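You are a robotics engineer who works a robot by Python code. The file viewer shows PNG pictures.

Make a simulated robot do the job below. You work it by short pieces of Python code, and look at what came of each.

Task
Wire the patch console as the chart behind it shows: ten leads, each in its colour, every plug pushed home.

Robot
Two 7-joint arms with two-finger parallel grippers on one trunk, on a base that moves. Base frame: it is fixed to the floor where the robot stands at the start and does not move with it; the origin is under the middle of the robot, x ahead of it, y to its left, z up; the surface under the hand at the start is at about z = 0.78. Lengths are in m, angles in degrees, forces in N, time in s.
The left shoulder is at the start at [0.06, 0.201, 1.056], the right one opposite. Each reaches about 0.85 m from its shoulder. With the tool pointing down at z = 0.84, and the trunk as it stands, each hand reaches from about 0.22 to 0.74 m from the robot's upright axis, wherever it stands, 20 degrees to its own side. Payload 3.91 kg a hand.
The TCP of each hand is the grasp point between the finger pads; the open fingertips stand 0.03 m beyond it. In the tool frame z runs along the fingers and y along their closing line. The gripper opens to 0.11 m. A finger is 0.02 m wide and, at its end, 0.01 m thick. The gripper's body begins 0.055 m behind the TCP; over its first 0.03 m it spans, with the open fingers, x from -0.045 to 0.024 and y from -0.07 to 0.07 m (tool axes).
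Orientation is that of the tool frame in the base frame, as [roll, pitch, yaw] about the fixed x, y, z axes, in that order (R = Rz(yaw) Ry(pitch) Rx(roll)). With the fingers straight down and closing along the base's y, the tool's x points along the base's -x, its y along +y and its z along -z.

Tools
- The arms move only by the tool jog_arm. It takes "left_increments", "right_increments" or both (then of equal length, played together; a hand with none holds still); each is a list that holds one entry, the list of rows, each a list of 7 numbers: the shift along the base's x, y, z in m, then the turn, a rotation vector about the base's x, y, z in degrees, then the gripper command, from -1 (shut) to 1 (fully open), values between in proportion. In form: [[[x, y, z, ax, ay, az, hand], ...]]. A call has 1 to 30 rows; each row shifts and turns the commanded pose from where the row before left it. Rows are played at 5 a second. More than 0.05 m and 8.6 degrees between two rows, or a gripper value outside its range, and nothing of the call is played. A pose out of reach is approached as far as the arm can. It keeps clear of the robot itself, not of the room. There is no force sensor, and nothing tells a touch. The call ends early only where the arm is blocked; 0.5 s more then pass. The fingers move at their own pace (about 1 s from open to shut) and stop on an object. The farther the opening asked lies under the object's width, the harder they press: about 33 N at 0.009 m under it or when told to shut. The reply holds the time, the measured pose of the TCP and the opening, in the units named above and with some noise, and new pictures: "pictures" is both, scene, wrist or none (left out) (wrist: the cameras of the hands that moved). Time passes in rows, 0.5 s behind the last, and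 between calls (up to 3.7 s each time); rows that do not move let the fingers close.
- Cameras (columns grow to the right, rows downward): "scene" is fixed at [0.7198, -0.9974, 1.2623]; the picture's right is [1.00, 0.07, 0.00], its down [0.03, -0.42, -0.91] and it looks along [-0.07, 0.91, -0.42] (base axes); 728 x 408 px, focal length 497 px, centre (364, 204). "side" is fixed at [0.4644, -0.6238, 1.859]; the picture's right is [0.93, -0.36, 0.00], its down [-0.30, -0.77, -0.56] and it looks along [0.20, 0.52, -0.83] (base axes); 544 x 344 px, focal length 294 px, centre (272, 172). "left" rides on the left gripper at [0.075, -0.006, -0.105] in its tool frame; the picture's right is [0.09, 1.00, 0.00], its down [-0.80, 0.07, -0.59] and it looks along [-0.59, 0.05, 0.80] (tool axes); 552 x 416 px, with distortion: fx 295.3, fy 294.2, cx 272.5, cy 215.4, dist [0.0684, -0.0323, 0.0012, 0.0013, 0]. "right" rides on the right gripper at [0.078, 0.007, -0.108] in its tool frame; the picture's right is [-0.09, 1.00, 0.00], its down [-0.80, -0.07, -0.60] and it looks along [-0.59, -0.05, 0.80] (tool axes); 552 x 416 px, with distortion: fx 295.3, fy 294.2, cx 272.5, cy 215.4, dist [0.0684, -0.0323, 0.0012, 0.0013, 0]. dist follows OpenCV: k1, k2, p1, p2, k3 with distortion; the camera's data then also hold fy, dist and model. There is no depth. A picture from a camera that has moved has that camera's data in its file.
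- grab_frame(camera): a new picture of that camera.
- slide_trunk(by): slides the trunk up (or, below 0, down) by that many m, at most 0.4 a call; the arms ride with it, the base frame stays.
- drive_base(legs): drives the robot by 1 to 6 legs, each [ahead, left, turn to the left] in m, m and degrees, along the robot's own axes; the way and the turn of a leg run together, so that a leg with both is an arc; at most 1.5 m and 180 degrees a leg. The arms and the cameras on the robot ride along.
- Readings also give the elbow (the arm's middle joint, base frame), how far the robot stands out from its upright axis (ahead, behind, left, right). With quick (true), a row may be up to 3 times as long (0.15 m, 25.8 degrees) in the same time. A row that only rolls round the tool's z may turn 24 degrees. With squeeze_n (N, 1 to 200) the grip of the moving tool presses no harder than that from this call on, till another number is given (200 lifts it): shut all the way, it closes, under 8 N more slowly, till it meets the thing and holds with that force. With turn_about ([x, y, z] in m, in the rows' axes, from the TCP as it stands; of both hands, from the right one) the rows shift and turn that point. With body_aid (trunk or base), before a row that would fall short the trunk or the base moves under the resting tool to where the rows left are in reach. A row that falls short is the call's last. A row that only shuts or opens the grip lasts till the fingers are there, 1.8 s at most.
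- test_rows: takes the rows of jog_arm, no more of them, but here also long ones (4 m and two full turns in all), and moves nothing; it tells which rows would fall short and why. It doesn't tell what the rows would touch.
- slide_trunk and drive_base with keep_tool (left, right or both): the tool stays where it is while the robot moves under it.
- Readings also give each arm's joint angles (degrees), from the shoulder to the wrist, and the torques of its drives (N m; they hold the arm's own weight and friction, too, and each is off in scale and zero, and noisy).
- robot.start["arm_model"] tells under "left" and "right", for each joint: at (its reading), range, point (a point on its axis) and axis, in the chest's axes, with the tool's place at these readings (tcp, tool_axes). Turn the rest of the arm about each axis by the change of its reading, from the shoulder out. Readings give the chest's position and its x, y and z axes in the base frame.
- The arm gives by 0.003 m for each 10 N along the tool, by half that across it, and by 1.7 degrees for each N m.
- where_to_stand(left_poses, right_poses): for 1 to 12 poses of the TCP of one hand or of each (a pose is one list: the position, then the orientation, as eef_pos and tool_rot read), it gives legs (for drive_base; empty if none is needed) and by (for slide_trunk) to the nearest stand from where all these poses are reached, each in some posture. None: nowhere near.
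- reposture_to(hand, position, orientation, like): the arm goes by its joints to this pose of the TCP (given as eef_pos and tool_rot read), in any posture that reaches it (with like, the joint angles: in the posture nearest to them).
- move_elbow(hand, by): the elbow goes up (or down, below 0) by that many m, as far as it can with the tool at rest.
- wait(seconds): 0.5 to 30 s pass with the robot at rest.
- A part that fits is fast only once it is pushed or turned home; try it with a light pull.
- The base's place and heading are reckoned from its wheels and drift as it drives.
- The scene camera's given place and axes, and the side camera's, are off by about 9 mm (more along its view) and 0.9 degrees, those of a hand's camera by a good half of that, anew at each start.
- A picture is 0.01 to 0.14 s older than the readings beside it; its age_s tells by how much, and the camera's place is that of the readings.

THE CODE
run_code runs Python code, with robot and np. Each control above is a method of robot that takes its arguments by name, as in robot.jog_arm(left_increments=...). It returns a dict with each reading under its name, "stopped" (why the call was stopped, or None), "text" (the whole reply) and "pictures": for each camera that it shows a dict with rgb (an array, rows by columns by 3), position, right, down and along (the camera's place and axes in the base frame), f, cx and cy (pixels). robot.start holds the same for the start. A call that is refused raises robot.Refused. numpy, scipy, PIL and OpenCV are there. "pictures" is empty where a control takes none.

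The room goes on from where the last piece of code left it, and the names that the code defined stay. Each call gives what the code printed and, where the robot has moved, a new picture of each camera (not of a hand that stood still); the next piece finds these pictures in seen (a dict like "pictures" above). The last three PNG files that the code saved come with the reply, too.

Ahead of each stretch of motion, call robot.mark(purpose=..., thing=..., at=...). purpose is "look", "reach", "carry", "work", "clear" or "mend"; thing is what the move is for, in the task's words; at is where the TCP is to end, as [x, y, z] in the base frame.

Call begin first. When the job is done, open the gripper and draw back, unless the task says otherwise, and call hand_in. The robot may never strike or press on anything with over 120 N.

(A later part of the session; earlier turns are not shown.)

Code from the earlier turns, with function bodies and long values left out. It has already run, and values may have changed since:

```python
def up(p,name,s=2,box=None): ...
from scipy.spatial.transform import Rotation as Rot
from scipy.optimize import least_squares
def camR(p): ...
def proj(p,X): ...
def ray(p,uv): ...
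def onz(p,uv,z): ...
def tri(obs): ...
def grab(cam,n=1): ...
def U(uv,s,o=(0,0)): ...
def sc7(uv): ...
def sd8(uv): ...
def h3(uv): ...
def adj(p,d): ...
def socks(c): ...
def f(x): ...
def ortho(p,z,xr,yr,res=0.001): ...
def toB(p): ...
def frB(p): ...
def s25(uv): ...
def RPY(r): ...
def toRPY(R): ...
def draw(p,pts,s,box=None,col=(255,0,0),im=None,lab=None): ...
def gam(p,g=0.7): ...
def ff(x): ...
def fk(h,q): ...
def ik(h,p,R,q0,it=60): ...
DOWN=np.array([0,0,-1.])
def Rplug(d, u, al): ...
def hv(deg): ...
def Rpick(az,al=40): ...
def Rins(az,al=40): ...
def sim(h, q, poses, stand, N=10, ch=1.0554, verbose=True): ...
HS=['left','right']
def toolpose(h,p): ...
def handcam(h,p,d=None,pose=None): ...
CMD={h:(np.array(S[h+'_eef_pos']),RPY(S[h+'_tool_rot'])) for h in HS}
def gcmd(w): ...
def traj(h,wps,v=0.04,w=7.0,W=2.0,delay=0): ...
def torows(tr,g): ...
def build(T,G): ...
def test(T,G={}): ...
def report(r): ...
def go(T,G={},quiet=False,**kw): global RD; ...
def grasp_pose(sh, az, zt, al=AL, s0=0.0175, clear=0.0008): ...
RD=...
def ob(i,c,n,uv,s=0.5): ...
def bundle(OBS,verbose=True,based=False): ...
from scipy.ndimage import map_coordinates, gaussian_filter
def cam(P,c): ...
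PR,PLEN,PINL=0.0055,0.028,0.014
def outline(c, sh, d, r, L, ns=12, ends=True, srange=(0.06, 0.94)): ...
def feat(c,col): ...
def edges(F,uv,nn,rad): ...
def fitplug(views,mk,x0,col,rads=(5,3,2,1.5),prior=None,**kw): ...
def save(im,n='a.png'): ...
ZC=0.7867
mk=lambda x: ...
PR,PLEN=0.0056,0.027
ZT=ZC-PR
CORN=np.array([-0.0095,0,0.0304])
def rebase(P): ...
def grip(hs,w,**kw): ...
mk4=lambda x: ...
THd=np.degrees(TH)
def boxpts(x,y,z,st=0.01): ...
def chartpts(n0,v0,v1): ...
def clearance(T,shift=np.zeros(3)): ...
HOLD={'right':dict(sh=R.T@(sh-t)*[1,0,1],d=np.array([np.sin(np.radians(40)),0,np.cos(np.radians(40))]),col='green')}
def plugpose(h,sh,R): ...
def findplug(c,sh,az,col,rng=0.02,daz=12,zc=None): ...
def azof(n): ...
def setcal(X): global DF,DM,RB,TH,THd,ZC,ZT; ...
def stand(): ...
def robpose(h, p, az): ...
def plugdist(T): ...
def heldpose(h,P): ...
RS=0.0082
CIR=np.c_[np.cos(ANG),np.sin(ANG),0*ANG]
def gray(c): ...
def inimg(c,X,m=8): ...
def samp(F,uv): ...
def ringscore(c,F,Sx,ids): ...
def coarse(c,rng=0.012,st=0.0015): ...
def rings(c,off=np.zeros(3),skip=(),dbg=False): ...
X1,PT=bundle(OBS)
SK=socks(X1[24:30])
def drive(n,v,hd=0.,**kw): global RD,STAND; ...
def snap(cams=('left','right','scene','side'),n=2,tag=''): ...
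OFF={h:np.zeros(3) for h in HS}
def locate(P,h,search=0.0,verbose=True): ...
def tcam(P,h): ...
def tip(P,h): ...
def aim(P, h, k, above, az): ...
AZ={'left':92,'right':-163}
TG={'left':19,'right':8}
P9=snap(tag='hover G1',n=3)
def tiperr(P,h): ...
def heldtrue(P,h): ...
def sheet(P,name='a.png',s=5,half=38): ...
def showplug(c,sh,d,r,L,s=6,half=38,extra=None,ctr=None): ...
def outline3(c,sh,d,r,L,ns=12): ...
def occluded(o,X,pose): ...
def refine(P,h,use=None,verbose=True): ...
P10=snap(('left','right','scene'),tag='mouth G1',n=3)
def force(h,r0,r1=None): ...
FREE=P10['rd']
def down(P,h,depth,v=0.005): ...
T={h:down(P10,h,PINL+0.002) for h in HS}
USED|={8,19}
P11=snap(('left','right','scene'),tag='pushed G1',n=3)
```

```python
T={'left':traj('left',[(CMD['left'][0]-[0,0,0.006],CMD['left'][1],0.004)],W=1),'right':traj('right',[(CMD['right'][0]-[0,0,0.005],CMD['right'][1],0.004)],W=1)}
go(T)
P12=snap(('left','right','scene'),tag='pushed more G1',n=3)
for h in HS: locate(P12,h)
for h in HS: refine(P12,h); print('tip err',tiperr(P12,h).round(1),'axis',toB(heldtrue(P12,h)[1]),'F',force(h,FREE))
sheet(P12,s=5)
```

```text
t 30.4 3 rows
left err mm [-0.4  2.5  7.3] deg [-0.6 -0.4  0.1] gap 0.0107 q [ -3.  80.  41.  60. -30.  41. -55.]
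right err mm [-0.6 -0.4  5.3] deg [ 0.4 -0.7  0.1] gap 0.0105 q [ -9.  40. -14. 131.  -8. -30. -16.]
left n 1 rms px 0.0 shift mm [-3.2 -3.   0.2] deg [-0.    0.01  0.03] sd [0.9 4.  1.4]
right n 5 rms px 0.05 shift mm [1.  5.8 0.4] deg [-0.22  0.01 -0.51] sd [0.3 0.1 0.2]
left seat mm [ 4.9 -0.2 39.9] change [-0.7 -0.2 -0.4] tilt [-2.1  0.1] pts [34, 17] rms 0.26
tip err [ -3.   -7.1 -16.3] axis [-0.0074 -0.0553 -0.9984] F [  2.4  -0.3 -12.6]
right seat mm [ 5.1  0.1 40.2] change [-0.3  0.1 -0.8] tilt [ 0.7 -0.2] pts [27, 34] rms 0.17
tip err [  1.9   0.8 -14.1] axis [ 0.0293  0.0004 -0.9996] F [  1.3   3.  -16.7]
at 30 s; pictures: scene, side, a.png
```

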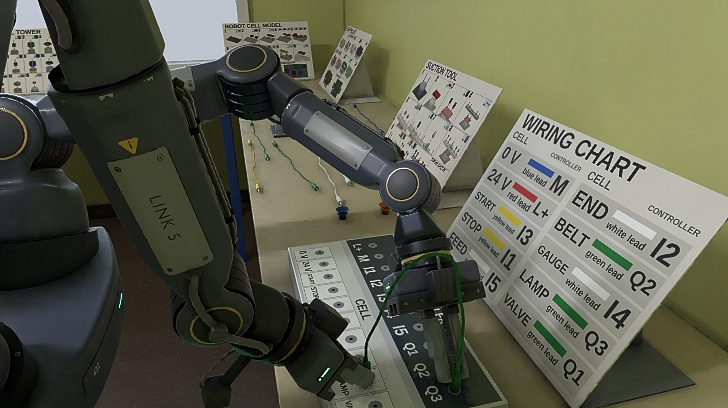

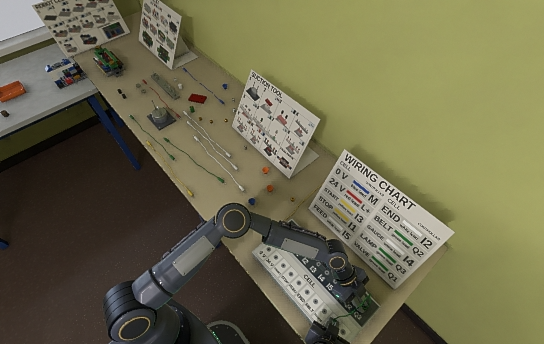

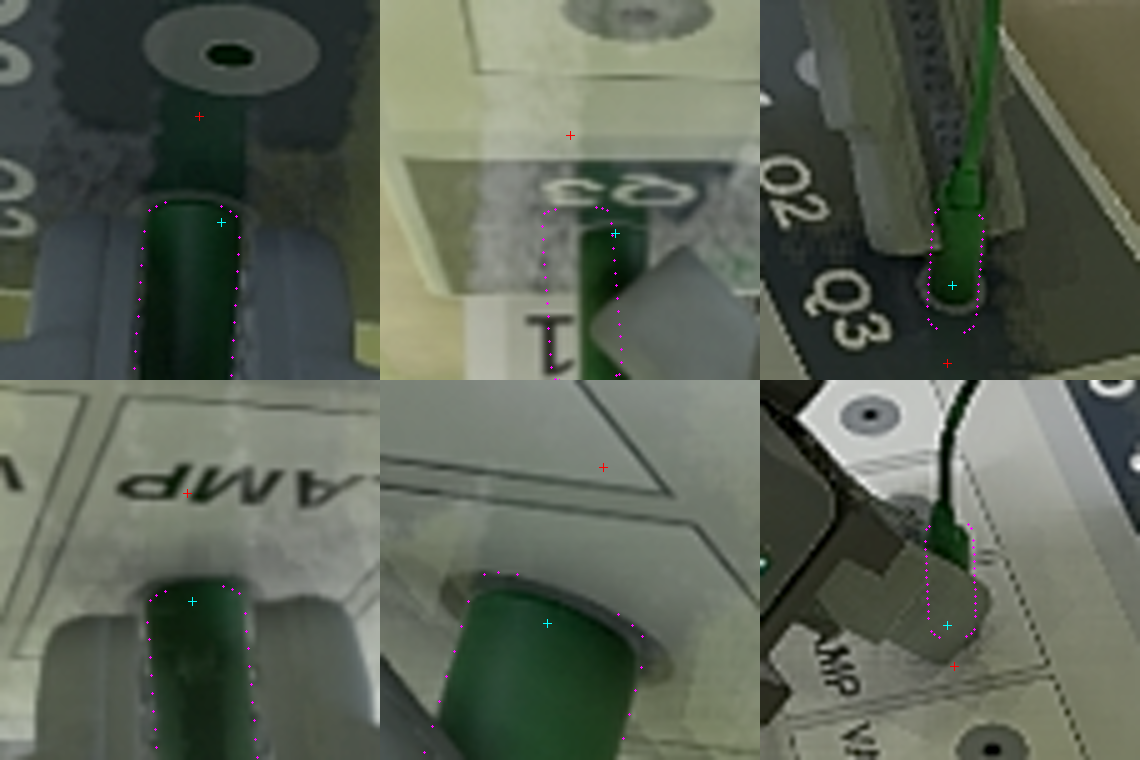

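```python
def locate(P,h,search=0.003,verbose=True,fresh=False):
    t,R=toolpose(h,P[h]); x0=np.r_[OFF[h],ROFF[h]]
    def mkpose(x): return t+x[:3],Rot.from_rotvec(x[3:]).as_matrix()@R
    x=x0.copy(); c=handcam(h,P[h],pose=mkpose(x))
    x[:3]-=coarse(c,search,0.002 if search>.005 else 0.00075)
    sg=[.01,.01,.0015,.004,.004,.015] if fresh else [.002,.002,.0012,.002,.002,.003]
    for it in range(3):
        rg=rings(handcam(h,P[h],pose=mkpose(x)),skip=USED); ids=list(rg); uv=np.array([rg[k] for k in ids]).reshape(-1,2)
        if not ids: print(h,'no sockets'); x=x0; break
        f=lambda x:np.r_[((proj(handcam(h,P[h],pose=mkpose(x)),SK[ids])-uv)/.15).ravel(),(x-x0)/sg]
        s=least_squares(f,x,x_scale=.001,loss='soft_l1'); x=s.x
    if ids:
        sd_=np.sqrt(np.diag(np.linalg.inv(s.jac.T@s.jac)))
        if verbose: print(h,ids,'rms px',round(np.sqrt(np.mean(s.fun[:-6]**2))*.15,2),'shift mm',(toB(x[:3])*1e3).round(1),'deg',np.degrees(toB(x[3:])).round(2),'sd',(sd_[:3]*1e3).round(1))
    OFF[h]=x[:3].copy(); ROFF[h]=x[3:].copy(); P['true_'+h]=mkpose(x); P['rings_'+h]=rg
    return mkpose(x)
def coarse(c,rng=0.012,st=0.0015):
    ids=[k for k in np.where(inimg(c,SK))[0] if k not in USED]; F=gaussian_filter(gray(c),0.6); best=(-1,np.zeros(3))
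    if not ids: return best[1]
    for dx in np.arange(-rng,rng+1e-6,st):
        for dy in np.arange(-rng,rng+1e-6,st):
            s=ringscore(c,F,SK[ids]+[dx,dy,0],ids).sum()
            if s>best[0]: best=(s,np.array([dx,dy,0]))
    return best[1]
def ringscore(c,F,Sx,ids):
    sg=np.where(np.array(ids)>=10,1,-1)[:,None]
    a=samp(F,proj(c,(Sx[:,None]+CIR[None,::2]*RS*.75).reshape(-1,3))).reshape(len(ids),-1)
    b=samp(F,proj(c,(Sx[:,None]+CIR[None,::2]*RS*1.25).reshape(-1,3))).reshape(len(ids),-1)
    o=samp(F,proj(c,Sx)); d=sg*(a-b)
    return np.sqrt(np.clip(np.percentile(d,20,axis=1),0,None))+np.sqrt(np.clip(d,0,60)).mean(1)+.5*np.sqrt(np.clip(np.percentile(a,15,axis=1)-o,0,None))
ROFF={}
for h in HS:
    t,R=toolpose(h,P11[h]); OFF[h]=P11['true_'+h][0]-t; ROFF[h]=Rot.from_matrix(P11['true_'+h][1]@R.T).as_rotvec()
for h in HS: locate(P12,h)
for h in HS: refine(P12,h); print('tip err',tiperr(P12,h).round(1),'axis',toB(heldtrue(P12,h)[1]),'F',force(h,FREE))
sheet(P12,s=5)
```

```text
left [9, 17, 18] rms px 0.02 shift mm [-0.4  2.4  2.7] deg [ 0.11  0.01 -0.03] sd [0.1 0.2 0.2]
right [4, 5, 6, 7, 9] rms px 0.05 shift mm [0.9 5.8 0.4] deg [-0.23  0.02 -0.5 ] sd [0.2 0.1 0.1]
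left seat mm [ 5.2 -0.1 39.5] change [-0.4 -0.1 -0.8] tilt [1.  0.2] pts [34, 17] rms 0.2
tip err [ -0.2  -0.4 -13.8] axis [-0.0097 -0.0008 -1.    ] F [  2.4  -0.3 -12.6]
right seat mm [ 5.9  0.1 38.8] change [ 0.5  0.1 -2.2] tilt [ 2.  -0.3] pts [27, 34] rms 0.24
tip err [  0.1   0.3 -13.6] axis [ 0.0071 -0.0042 -1.    ] F [  1.3   3.  -16.8]
at 30 s; pictures: a.png
```

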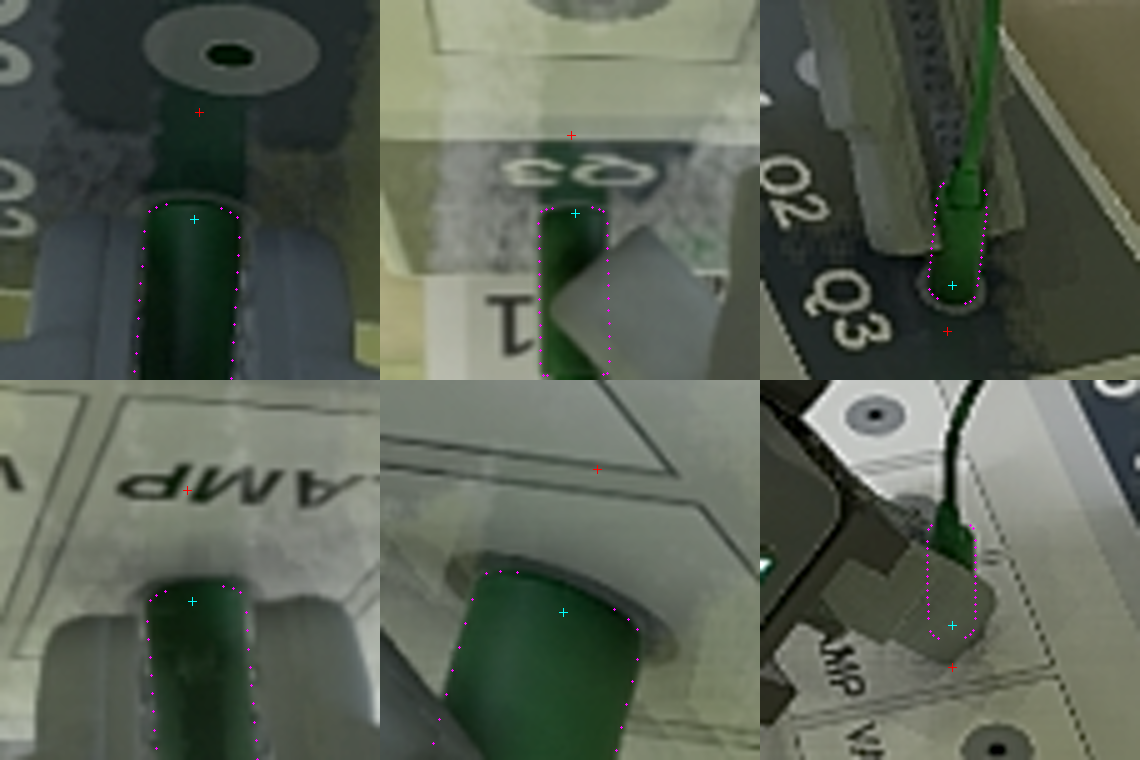

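```python
robot.mark(purpose='work',thing='light pull on both plugs of the first green lead',at=list(map(float,CMD['left'][0]+[0,0,0.01])))
T={'left':traj('left',[(CMD['left'][0]+[0,0,0.0100],CMD['left'][1],0.005)],W=1),'right':traj('right',[(CMD['right'][0]+[0,0,0.0092],CMD['right'][1],0.005)],W=1)}
go(T)
P13=snap(('left','right','scene'),tag='pull G1',n=3)
for h in HS: locate(P13,h)
for h in HS: refine(P13,h); print('tip err',tiperr(P13,h).round(1),'axis',toB(heldtrue(P13,h)[1]),'F',force(h,FREE))
```

```text
t 31.3 3 rows
left err mm [ 0.   2.1 -2.4] deg [-0.   0.2 -0.2] gap 0.0107 q [ -4.  80.  40.  60. -30.  41. -55.]
right err mm [ 0.4  0.7 -2.7] deg [-0.2  0.3  0.2] gap 0.0105 q [-10.  39. -14. 131.  -8. -28. -16.]
left [9, 17, 18] rms px 0.03 shift mm [-0.5  4.   2.7] deg [ 0.13  0.01 -0.07] sd [0.1 0.2 0.2]
right [4, 5, 6, 7, 9] rms px 0.06 shift mm [ 1.   5.8 -0.6] deg [-0.3   0.02 -0.57] sd [0.2 0.1 0.1]
left seat mm [ 5.1 -0.1 39.9] change [-0.5 -0.1 -0.4] tilt [ 1.2 -0.1] pts [34, 17] rms 0.21
tip err [ -0.1  -0.2 -13.8] axis [-0.0105  0.015  -0.9998] F [ 1.8 -1.4 -0.3]
right seat mm [ 5.9  0.1 38.8] change [ 0.5  0.1 -2.2] tilt [ 1.8 -0.4] pts [27, 34] rms 0.25
tip err [ -0.1   0.2 -13.6] axis [-0.0126 -0.0048 -0.9999] F [-1.2  0.2  6.9]
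at 31 s; pictures: scene, side
```

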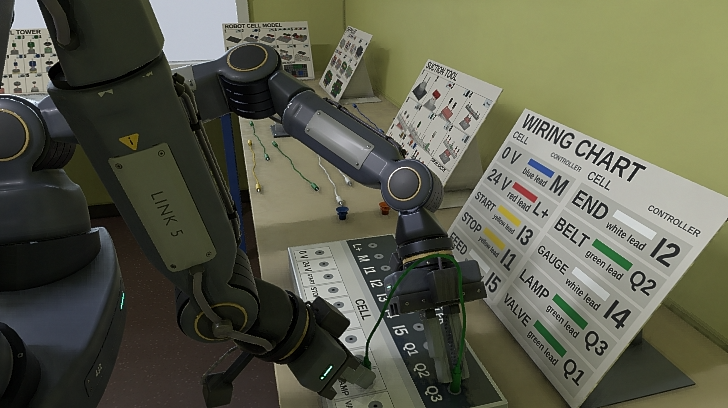

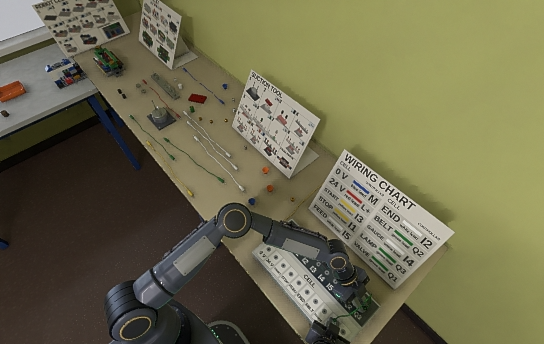

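```python
go({'left':traj('left',[(CMD['left'][0]+[0,0,0.002],CMD['left'][1],0.005)],W=1)})
P14=snap(('left','right'),tag='pull2 G1',n=2)
for h in HS: locate(P14,h)
refine(P14,'left'); e=tiperr(P14,'left'); print('tip err',e.round(1),'F',force('left',FREE))
def retreat():
    robot.mark(purpose='clear',thing='let go of the plugs and draw back',at=list(map(float,CMD['left'][0]+hv(AZ['left']+THd)*0.10+[0,0,0.085])))
    grip(HS,0.022,quiet=True)
    T={}
    for h in HS:
        p,R=CMD[h]; u=hv(AZ[h]+THd)
        T[h]=traj(h,[(p+u*0.035+[0,0,0.015],R,0.02),(p+u*(0.10 if h=='left' else 0.075)+[0,0,0.085],R,0.035)])
    go(T,{h:[gcmd(.022)]*3+[gcmd(.026)] for h in HS})
if e[2]<-13.2:
    retreat()
    P15=snap(tag='done G1',n=2)
    save([draw(gam(P15['scene']),[],3,(290,190,530,408)),draw(gam(P15['side']),[],6,(280,235,400,344))])
```

```text
t 31.7 2 rows
left err mm [ 0.9  0.3 -4. ] deg [ 0.3  0.2 -0. ] gap 0.0107 q [ -4.  80.  40.  60. -30.  41. -54.]
right err mm [ 0.5  0.7 -2.7] deg [-0.2  0.4  0.1] gap 0.0105 q [-10.  39. -14. 131.  -8. -28. -16.]
left [9, 17, 18] rms px 0.03 shift mm [-1.7  4.2  1.4] deg [ 0.15  0.03 -0.01] sd [0.1 0.2 0.2]
right [4, 5, 6, 7, 9] rms px 0.05 shift mm [ 1.   5.8 -0.6] deg [-0.32  0.02 -0.58] sd [0.2 0.1 0.1]
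left seat mm [ 5.  -0.2 39.7] change [-0.6 -0.2 -0.6] tilt [1.1 0.1] pts [34, 17] rms 0.2
tip err [ -0.3  -0.2 -13.6] F [-0.  -1.8  6.1]
t 35.0 7 rows
left err mm [ 0.5  0.5 -1.6] deg [-0.1 -0.2 -0. ] gap 0.0256 q [  8.  64.  46.  73. -28.  48. -56.]
right err mm [-1.6  0.1 -1.2] deg [-0.   0.1  0.2] gap 0.0257 q [-19.  12. -21. 144.  -2. -15. -23.]
at 35 s; pictures: scene, right, left, side, a.png
```

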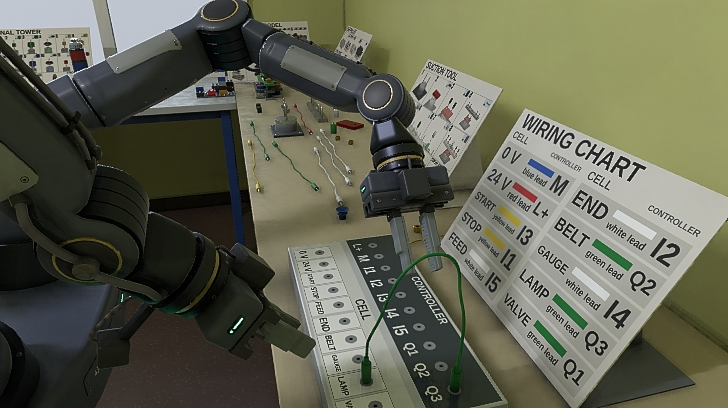

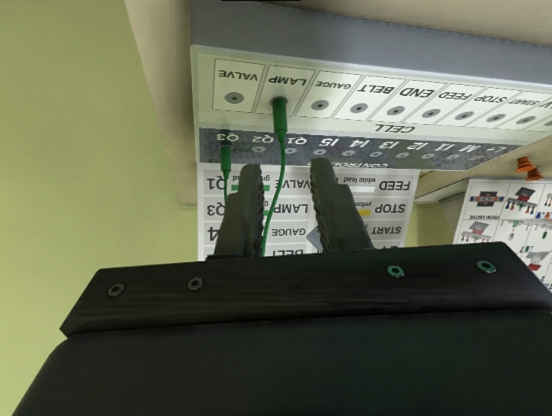

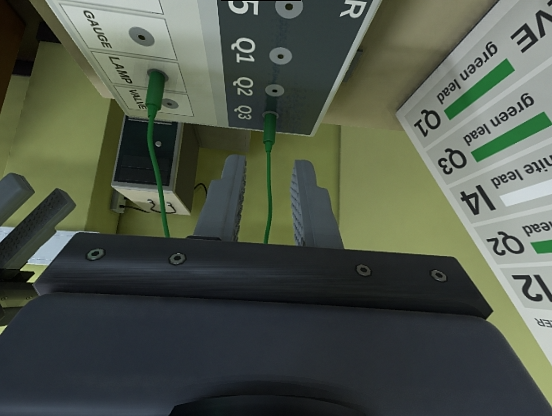

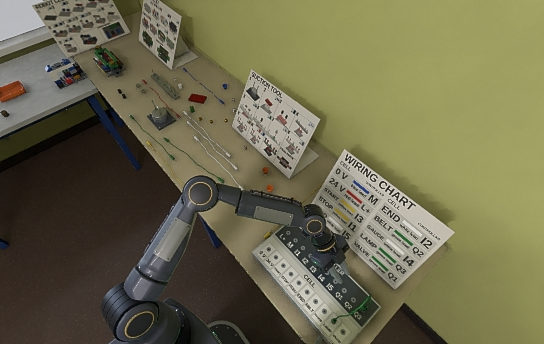

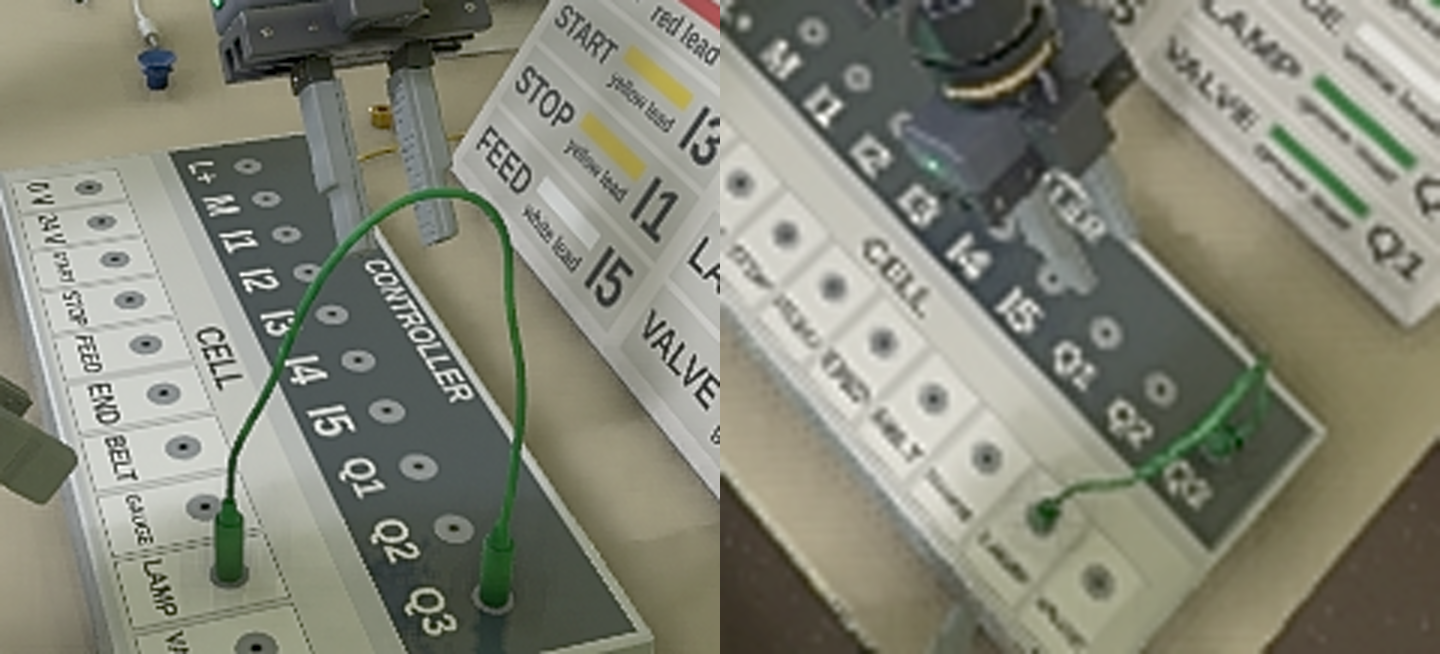

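```python
def soft(P,k=0.5):
    for h in HS:
        if h in P:
            t,R=toolpose(h,P[h]); p,Rc=CMD[h]
            CMD[h]=(p+k*(t-p),Rot.from_rotvec(k*Rot.from_matrix(R@Rc.T).as_rotvec()).as_matrix()@Rc)
def plug0(n):
    az=azof(n); p=PT['p'+n]+hv(az)*PLEN/2; return np.r_[p[:2],az]
def gpose(x,al=40,s0=0.018): return grasp_pose([x[0],x[1],ZC],x[2],ZT,al=al,s0=s0,clear=0.0005)
def check(T,G={}):
    clearance(T); rows,N=build(T,G)
    if N>30:
        T={h:(t+[t[-1]]*(N+2))[:2*int(np.ceil(N/2))+1:2] for h,t in T.items()}; rows,_=build(T,{})
    r=robot.test_rows(**{h+'_increments':[rows[h]] for h in rows}); print(N,'rows:',r['text']); return 'every row is in reach' in r['text']
def approach(xa,xb,al=40,wait_az=None,wait_off=(0,0.03,0.13)):
    gp,gR=gpose(xa,al); bp,bR=gpose(xb)
    Tr=traj('right',[(gp+[0,0,0.05],gR)],delay=2,w=7.5)
    Tl=traj('left',[(bp+frB(wait_off),Rpick(xb[2],90))],v=0.035)
    return {'right':Tr,'left':Tl}
soft(P15)
XA,XB=plug0('G2a'),plug0('G2b')
robot.mark(purpose='reach',thing='second green lead',at=list(map(float,gpose(XA)[0])))
drive(-0.04,0.08)
P=snap(tag='at G2',n=1); soft(P,0.8)
T=approach(XA,XB); check(T)
```

```text
leg [-0.023  0.68   0.666] t 38.8 stopped None at [-0.036   0.0826  0.    ] 0.43
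left err mm [-1.4 -2.6 -0.5] deg [-0.  -0.1 -0.1] gap 0.0256 q [  8.  64.  46.  73. -28.  48. -56.]
right err mm [-0.8 -2.  -1. ] deg [0.  0.1 0. ] gap 0.0257 q [-19.  12. -21. 144.  -2. -14. -23.]
{'hands': (0.089, 20)}
20 rows: every row is in reach
at 39 s; pictures: scene, right, left, side
```

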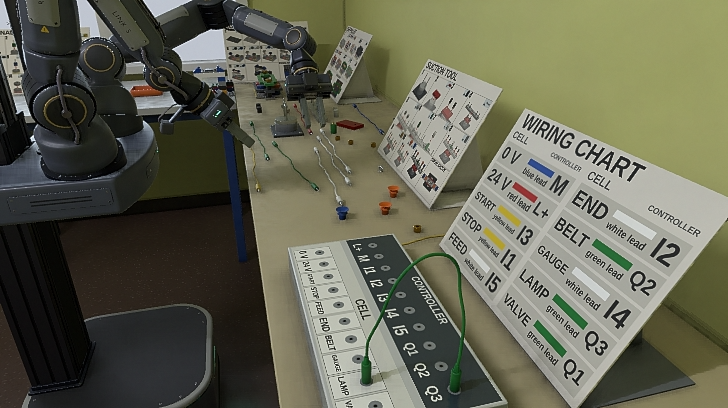

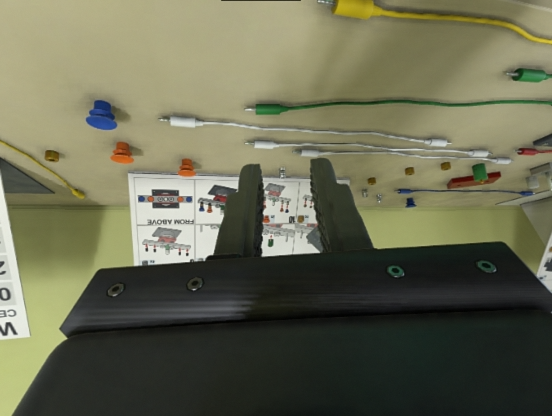

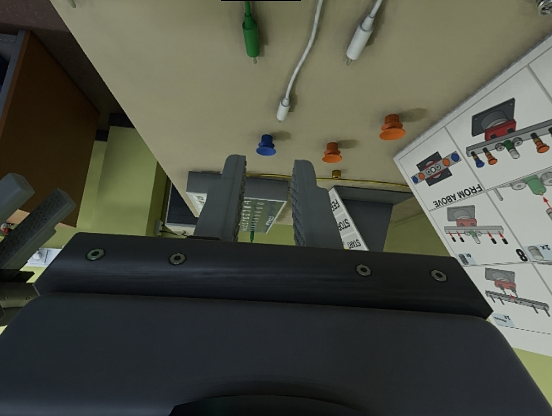

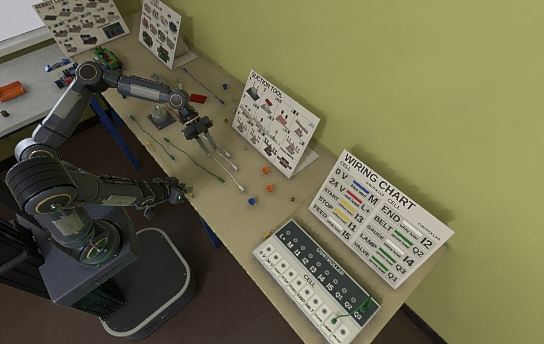

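```python
PY=P
print('Y2b',toB(onz(cam(P,'right'),(78,193),ZC)))
x,e=findplug(cam(P,'left'),XA,XA[2],'green',0.012); print(x,e,XA); dxy=x[:2]-XA[:2]
if e<0.2: XA=x[:3]; XB[:2]+=dxy
T=approach(XA,XB)
robot.mark(purpose='reach',thing='right plug of the second green lead',at=list(map(float,gpose(XA)[0])))
go(T,{h:gcmd(0.026) for h in HS})
def look(h,X,col,rng=0.012,P=None,tag=''):
    P=P or snap(HS,n=2,tag=tag); c=cam(P,h); x,e=findplug(c,X,X[2],col,rng)
    print(h,'plug',x.round(4),'rms',round(e,2),'moved mm',(toB(np.r_[x[:2]-X[:2],0])[:2]*1e3).round(1))
    return P,x,e,showplug(c,np.r_[x[:2],ZC],hv(x[2]),x[3],x[4],s=5)
P,xa,e,im1=look('right',XA,'green',tag='pre G2a'); soft(P)
_,xb,e2,im2=look('left',XB,'green',P=P)
save([im1,im2])
```

```text
Y2b [ 0.867  -0.3538  0.7873]
[  0.5118   0.1125 -61.4233   0.0056   0.0264] 0.06098223176787751 [  0.5105   0.1039 -61.1057]
t 43.9 20 rows
left err mm [-0.8 -2.8  0.4] deg [-0.4 -0.1 -0.1] gap 0.0256 q [ 20.  36.  29.  93. -42.  63. -55.]
right err mm [-0.5  2.1 -2.5] deg [ 0.1 -0.1  0.2] gap 0.0257 q [-48.  82. -45.  72. -22.  64. -59.]
right plug [  0.5118   0.1095 -60.7524   0.0056   0.0267] rms 0.06 moved mm [-1.  -2.9]
left plug [  0.3167   0.4586 119.2579   0.0056   0.0264] rms 0.08 moved mm [-3.4 -0.8]
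at 44 s; pictures: scene, right, left, side, a.png
```

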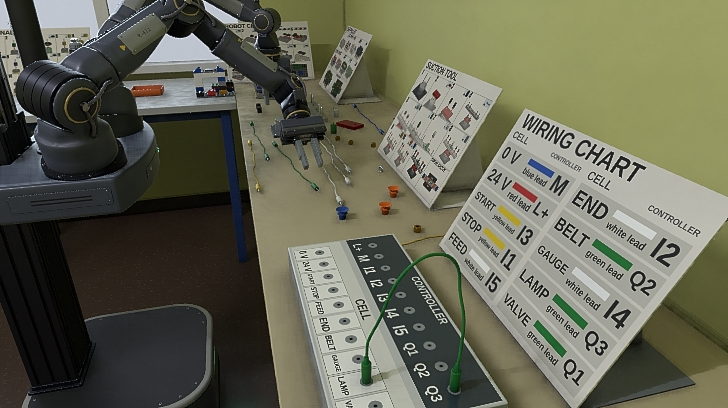

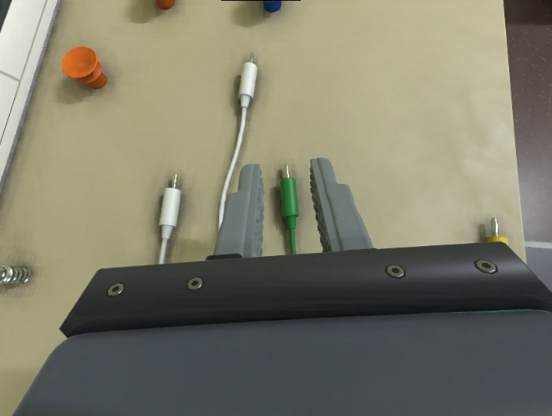

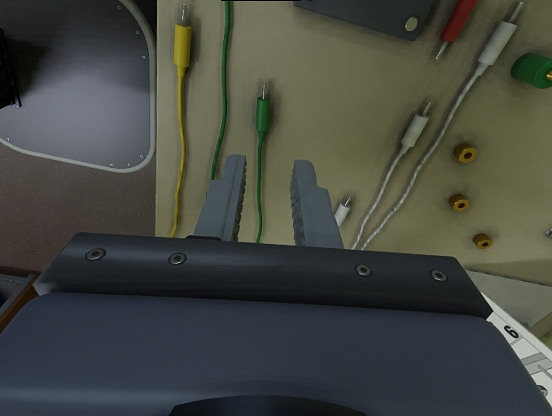

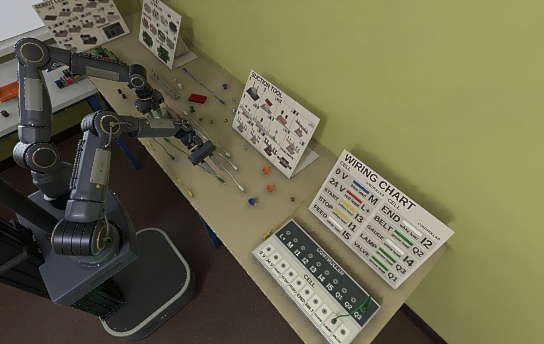

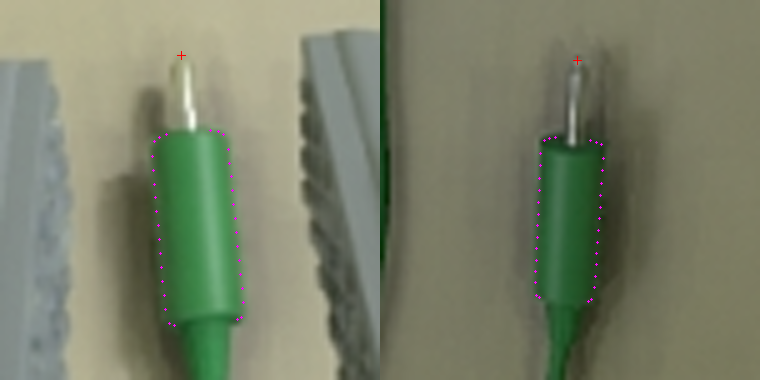

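```python
def take(h,x,col,thing,al=40,opening=0.024,s0=0.018):
    gp,gR=gpose(x,al,s0)
    robot.mark(purpose='reach',thing=thing,at=list(map(float,gp)))
    go({h:traj(h,[(gp+[0,0,0.012],gR,0.02),(gp,gR,0.008)])},{h:gcmd(opening)},quiet=True)
    P=snap((h,),tag='at '+thing); t,R=toolpose(h,P[h]); c=cam(P,h); y,e=findplug(c,x,x[2],col,0.005,4)
    s=R.T@(np.r_[y[:2],ZC]-t); d=np.array([np.sin(np.radians(al)),0,np.cos(np.radians(al))]); u=np.array([d[2],0,-d[0]])
    sa,ha=(s-CORN)@d,(s-CORN)@u
    print(h,'before closing: ahead of corner %.1f, above corner %.1f, side %.1f mm, daz %.1f, size %.1f x %.1f, rms %.2f'%(sa*1e3,ha*1e3,s[1]*1e3,y[2]-x[2],y[3]*1e3,y[4]*1e3,e))
    if not(0.015<sa<0.0215 and ha>0.0032 and abs(s[1])<0.0045 and e<0.35):
        save([showplug(c,np.r_[y[:2],ZC],hv(y[2]),y[3],y[4],s=6,half=50)]); raise RuntimeError('check the grasp')
    return close(h,s,d,col,thing)
def close(h,s,d,col,thing):
    grip(h,0.0,quiet=True); print('gap',RD[h+'_finger_gap'])
    P=snap((h,),tag='closed '+thing); HOLD[h]=dict(sh=s*[1,0,1],d=d,col=col); P['true_'+h]=toolpose(h,P[h]); refine(P,h)
    if not 0.009<RD[h+'_finger_gap']<0.0125: raise RuntimeError('gap')
    return showplug(cam(P,h),*heldtrue(P,h),PR,PLEN,s=5)
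def liftA(xa,xb,lean=None,al=40,inward=0.10,z=0.845,delay=5):
    p0,R0=CMD['right']; a=np.r_[xa[:2],z]; u=np.r_[xb[:2]-xa[:2],0]; u/=np.linalg.norm(u)
    Tr=traj('right',[(p0+[0,0,0.025]+u*.01,R0,0.02),plugpose('right',a+u*inward,Rins(xa[2]-12 if lean is None else lean,np.degrees(np.arctan2(*HOLD['right']['d'][[0,2]]))))],w=7.5)
    bp,bR=gpose(xb,al)
    Tl=traj('left',[(bp+[0,0,0.05],bR)],v=0.025,w=6,delay=delay)
    return {'right':Tr,'left':Tl}
im1=take('right',xa,'green','right plug of the second green lead')
T=liftA(xa,xb)
if check(T):
    robot.mark(purpose='reach',thing='left plug of the second green lead',at=list(map(float,gpose(xb)[0])))
    go(T)
    P,xb,e,im2=look('left',xb,'green',0.02,tag='pre G2b'); soft(P); save([im1,im2])
```

```text
right before closing: ahead of corner 19.9, above corner 5.2, side -0.4 mm, daz -0.5, size 5.6 x 27.3, rms 0.09
gap 0.0104
right seat mm [ 7.3 -0.  42.3] change [ 0.1 -0.   0. ] tilt [-0.1 -0.1] pts [34] rms 0.1
{'r-bench': (0.036, 0), 'hands': (0.069, 16)}
16 rows: every row is in reach
t 50.7 16 rows
left err mm [ 1.8 -2.3 -0.3] deg [0.1 0.1 0. ] gap 0.0256 q [-10.  64.   8.  82. -66.  90. -25.]
right err mm [ 2.   1.1 -2.2] deg [-0.1  0.   0. ] gap 0.0104 q [   5.   50.    6.   87.   22.   44. -105.]
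left plug [  0.308    0.4724 119.1619   0.0056   0.0267] rms 0.05 moved mm [-3.7 15.9]
at 51 s; pictures: scene, right, left, side, a.png
```

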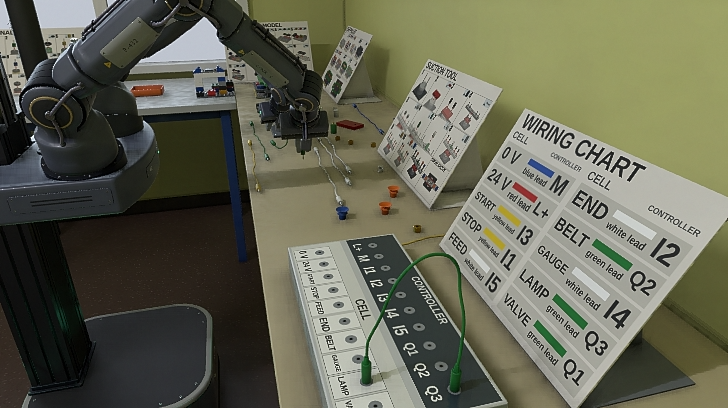

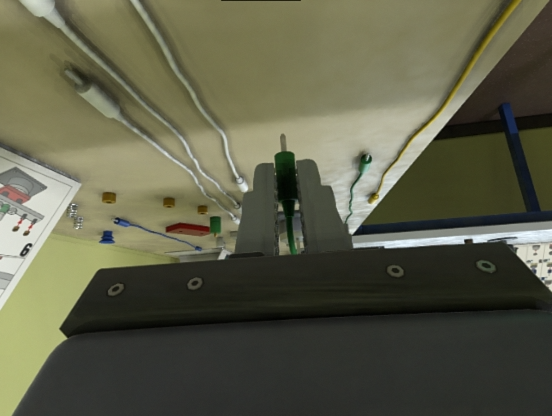

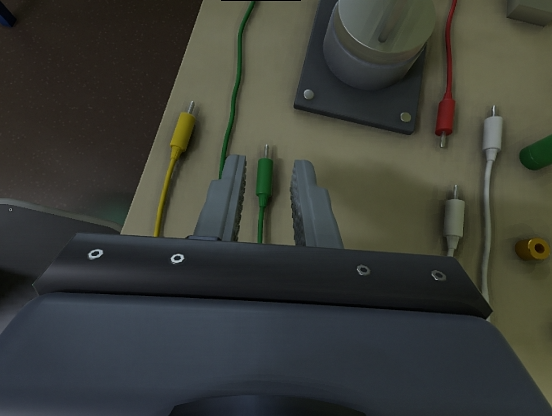

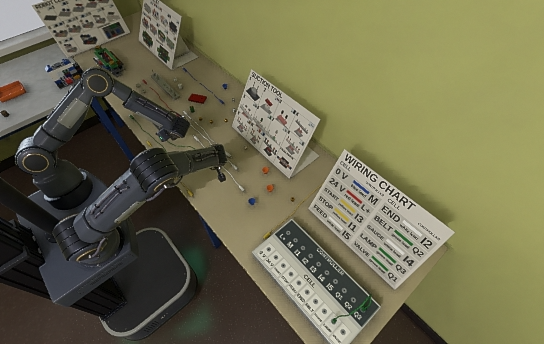

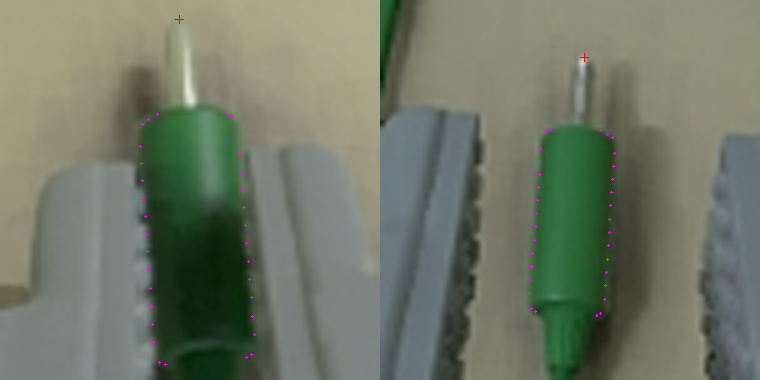

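```python
im=take('left',xb,'green','left plug of the second green lead')
def alpha(h): return np.degrees(np.arctan2(*HOLD[h].get('d0',HOLD[h]['d'])[[0,2]]))
def robpose(h,p,az):
    o,hd=stand(); Rz=Rot.from_euler('z',hd,degrees=True).as_matrix()
    return plugpose(h,o+Rz@np.array(p),Rins(az+hd,alpha(h)))
NS=-0.04
def carry(cell,ctrl,z=0.96,ry=-0.10,back=0.0):
    # plugs in their spacing at the console, in the robot's own axes
    global TG,VS
    TG={'left':10+ctrl,'right':cell}; a,b=toB(SK[cell]),toB(SK[10+ctrl]); VS=(a[1]+b[1])/2-ry
    p0,R0=CMD['left']
    Tl=traj('left',[(p0+[0,0,0.04]-R0@HOLD['left']['d']*0.005,R0,0.025),robpose('left',(b[0]-NS-back,b[1]-VS,z),AZ['left'])],v=0.035,w=7.5)
    Tr=traj('right',[robpose('right',(a[0]-NS-back,a[1]-VS,z),AZ['right'])],w=6,v=0.02,delay=1)
    return {'left':Tl,'right':Tr}
T=carry(6,8); ok=check(T); plugdist(T); print(VS)
save([im])
```

```text
left before closing: ahead of corner 16.7, above corner 4.5, side 1.5 mm, daz 0.5, size 5.7 x 27.1, rms 0.13
gap 0.0106
left seat mm [ 4.8  0.3 40.3] change [0.2 0.3 0. ] tilt [0.3 0.1] pts [34] rms 0.16
{'l-bench': (0.036, 0), 'hands': (0.036, 11)}
16 rows: every row is in reach
cable span [0.29 0.29 0.28 0.26 0.23 0.2  0.17 0.14 0.12 0.09 0.07 0.07 0.07 0.08 0.1  0.12 0.12]
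-0.6110313829480944
at 53 s; pictures: scene, left, side, a.png
```

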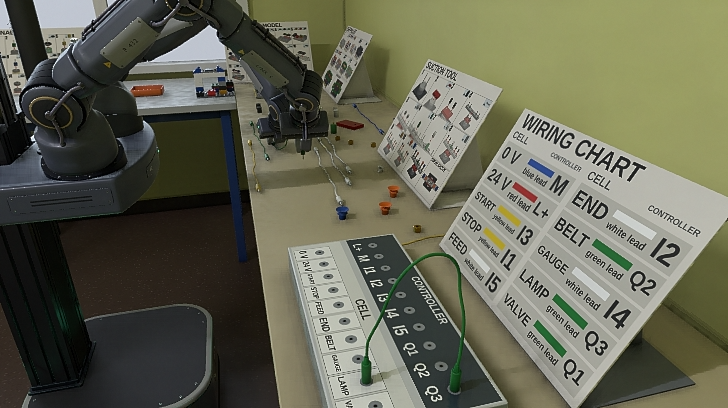

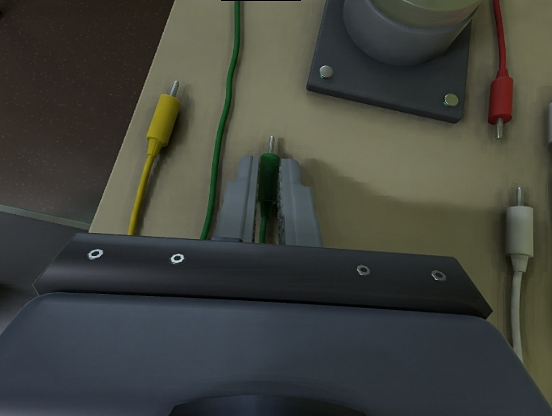

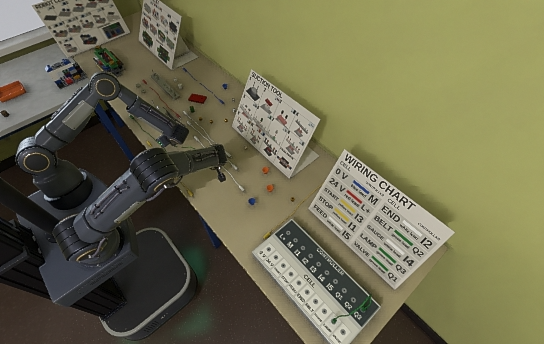

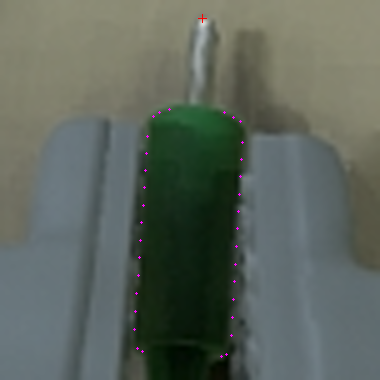

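```python
def mixpose(A,B,k):
    return A[0]+k*(B[0]-A[0]),Rot.from_rotvec(k*Rot.from_matrix(B[1]@A[1].T).as_rotvec()).as_matrix()@A[1]
def carry(cell,ctrl,z=0.96,ymin=-0.15,lift=0.04,rdelay=1):
    global TG,VS
    TG={'left':10+ctrl,'right':cell}; a,b=toB(SK[cell]),toB(SK[10+ctrl]); VS=min(a[1],b[1])-ymin
    yr=a[1]-VS+0.012; yl=max(b[1]-VS+0.035,yr-0.02)
    p0,R0=CMD['left']; A=(p0+[0,0,lift]-R0@HOLD['left']['d']*0.005,R0); B=robpose('left',(b[0]-NS,yl,z),AZ['left'])
    M=mixpose(A,B,0.55); n=hv(stand()[1]); M=(M[0]+n*max(0,(B[0]-M[0])@n)+[0,0,0.3*(B[0][2]-M[0][2])],M[1])
    Tl=traj('left',[A+(0.025,),M,B],v=0.035,w=7.5,W=3)
    Tr=traj('right',[robpose('right',(a[0]-NS-0.012,yr,z),AZ['right'])],w=7,v=0.025,delay=rdelay)
    return {'left':Tl,'right':Tr}
def toconsole(name):
    robot.mark(purpose='carry',thing=name,at=list(map(float,SK[TG['left']]+[0,0,0.16])))
    drive(NS,VS)
    P=snap(tag='at console '+name,n=2); soft(P,0.8)
    for h in HS: ROFF[h]=np.zeros(3); OFF[h]=np.zeros(3); locate(P,h,0.02,fresh=True)
    for h in HS: refine(P,h); print(h,'tip',tiperr(P,h).round(1))
    return P
T=carry(6,8); ok=check(T); plugdist(T); print(VS)
NAME='second green lead (BELT to Q2)'
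if ok:
    robot.mark(purpose='carry',thing=NAME,at=list(map(float,T['left'][-1][0])))
    go(T); P=toconsole(NAME)
```

```text
{'l-bench': (0.036, 0), 'hands': (0.063, 17)}
17 rows: every row is in reach
cable span [0.29 0.29 0.28 0.27 0.25 0.22 0.2  0.18 0.16 0.14 0.13 0.13 0.12 0.11 0.11 0.11 0.11 0.11]
-0.5996311023869172
t 56.8 17 rows
left err mm [1.4 0.6 0.8] deg [-0.2 -0.   0.1] gap 0.0106 q [  7.  64.  50.  64. -30.  58. -56.]
right err mm [ 0.   0.2 -0.2] deg [0.  0.1 0.2] gap 0.0104 q [-67.  32. -53. 123.  55.   5. -52.]
leg [-0.007 -0.682 -0.434] t 60.7 stopped None at [-0.0391 -0.6078  0.    ] 0.43
left err mm [1.3 1.5 0.1] deg [-0.1  0.   0.2] gap 0.0106 q [  7.  64.  50.  64. -30.  58. -56.]
right err mm [-1.1  2.8 -0.5] deg [-0.1  0.1  0.1] gap 0.0104 q [-67.  32. -53. 123.  55.   5. -52.]
left [9, 17, 18] rms px 0.03 shift mm [-5.7 -0.2  0.1] deg [ 0.05 -0.04 -0.2 ] sd [0.8 0.5 0.8]
right [0, 1, 2, 3, 10, 11, 12, 13, 14, 15, 16, 17, 18] rms px 0.07 shift mm [-2.4  1.  -0.6] deg [-0.16 -0.14 -0.5 ] sd [0.3 0.2 0.2]
left seat mm [ 5.   0.  39.7] change [ 0.3  0.  -0.6] tilt [ 0.2 -0.1] pts [34, 15] rms 0.13
left tip [ -2.6  67.  119.8]
right seat mm [ 6.8 -0.2 43. ] change [-0.5 -0.2  0.8] tilt [ 1.4 -0.3] pts [26, 34] rms 0.19
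right tip [-13.9  11.9 118.9]
at 61 s; pictures: scene, right, left, side
```

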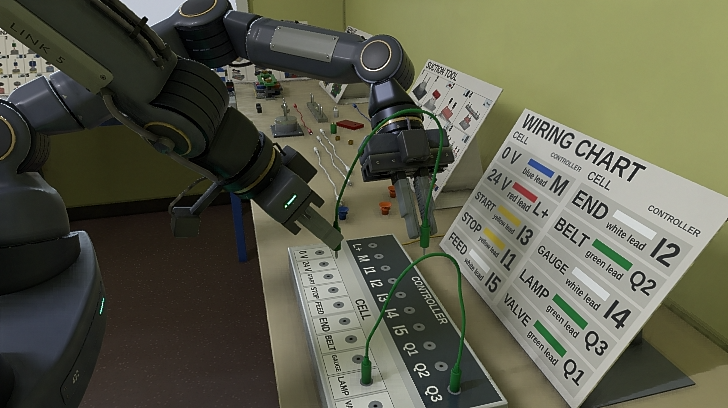

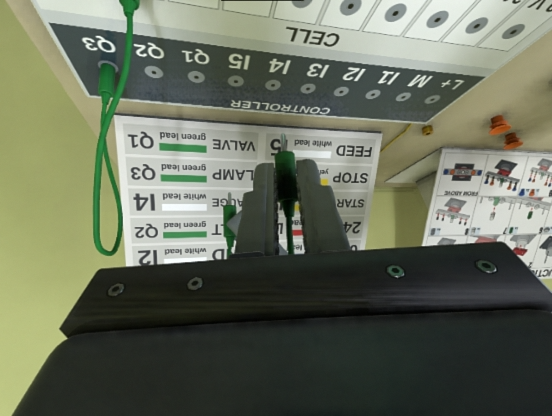

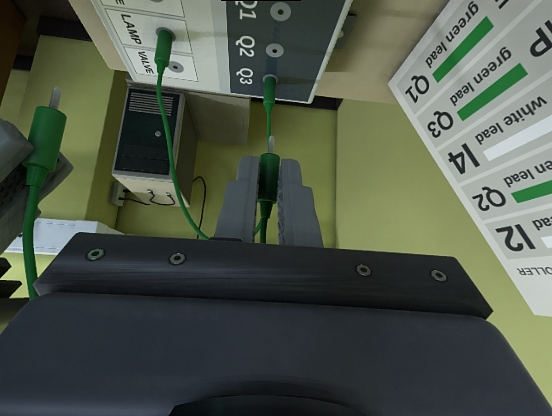

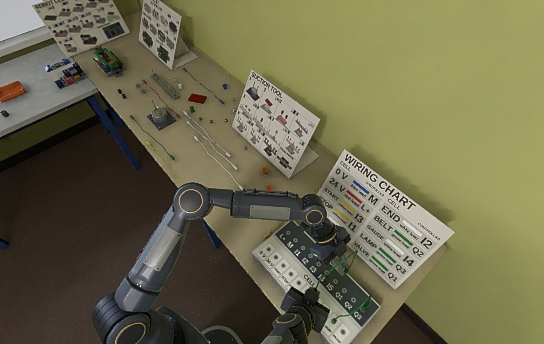

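```python
def aim(P,h,k,above,az):
    R=Rins(az+THd,alpha(h)); d=R@HOLD[h]['d']; ax=np.cross(d,DOWN); R=Rot.from_rotvec(ax).as_matrix()@R
    t=SK[k]+[0,0,above]-R@(HOLD[h]['sh']+HOLD[h]['d']*PINL)
    t0,R0=P['true_'+h]
    return CMD[h][0]+(t-t0), R@R0.T@CMD[h][1]
def measure(tag,search=0.003,F=False,show=True,hs=HS):
    P=snap(('left','right','scene'),tag=tag,n=3)
    for h in HS: locate(P,h,search)
    for h in hs:
        refine(P,h); print('   ',h,'tip err',tiperr(P,h).round(1),'tilt deg',np.degrees(toB(heldtrue(P,h)[1])[:2]).round(1),('F',force(h,FREE)) if F else '')
    if show: sheet(P,s=4)
    return P
def hover(P,above=0.005,via=0.035):
    return {h:traj(h,[aim(P,h,TG[h],via,AZ[h])+(0.03,),aim(P,h,TG[h],above,AZ[h])+(0.012,)]) for h in HS}
T=hover(P)
if check(T):
    robot.mark(purpose='carry',thing=NAME,at=list(map(float,T['left'][-1][0])))
    go(T); P=measure('hover G2',0.005)
```

```text
{'hands': (0.042, 9), 'l-console': (0.063, 9)}
9 rows: every row is in reach
t 63.0 9 rows
left err mm [0.8 0.7 0.2] deg [ 0.3  0.2 -0.1] gap 0.0106 q [  1.  78.  44.  59. -33.  47. -57.]
right err mm [ 1.  -0.4  1.4] deg [0.1 0.  0. ] gap 0.0104 q [-16.  41.  -2. 126.  28. -26. -39.]
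left [7, 9, 17, 18] rms px 0.03 shift mm [-4.7  1.   1.1] deg [ 0.05 -0.03 -0.12] sd [0.1 0.1 0.1]
right [1, 2, 3, 4, 5, 6, 7, 9, 11, 12, 13, 14, 17, 18] rms px 0.11 shift mm [-3.8  0.9  0.5] deg [-0.25 -0.01 -0.6 ] sd [0.1 0.1 0.1]
left seat mm [ 4.7 -0.  40.3] change [ 0. -0. -0.] tilt [ 0.5 -0.2] pts [34, 16] rms 0.17
    left tip err [-0.3  0.5  5.5] tilt deg [-0.   0.7] 
right seat mm [ 7.3 -0.  42.5] change [ 0.1 -0.   0.2] tilt [0.1 0. ] pts [0, 34] rms 0.08
    right tip err [-1.2  0.1  6.1] tilt deg [1.3 0.3]
at 63 s; pictures: scene, right, left, side, a.png
```

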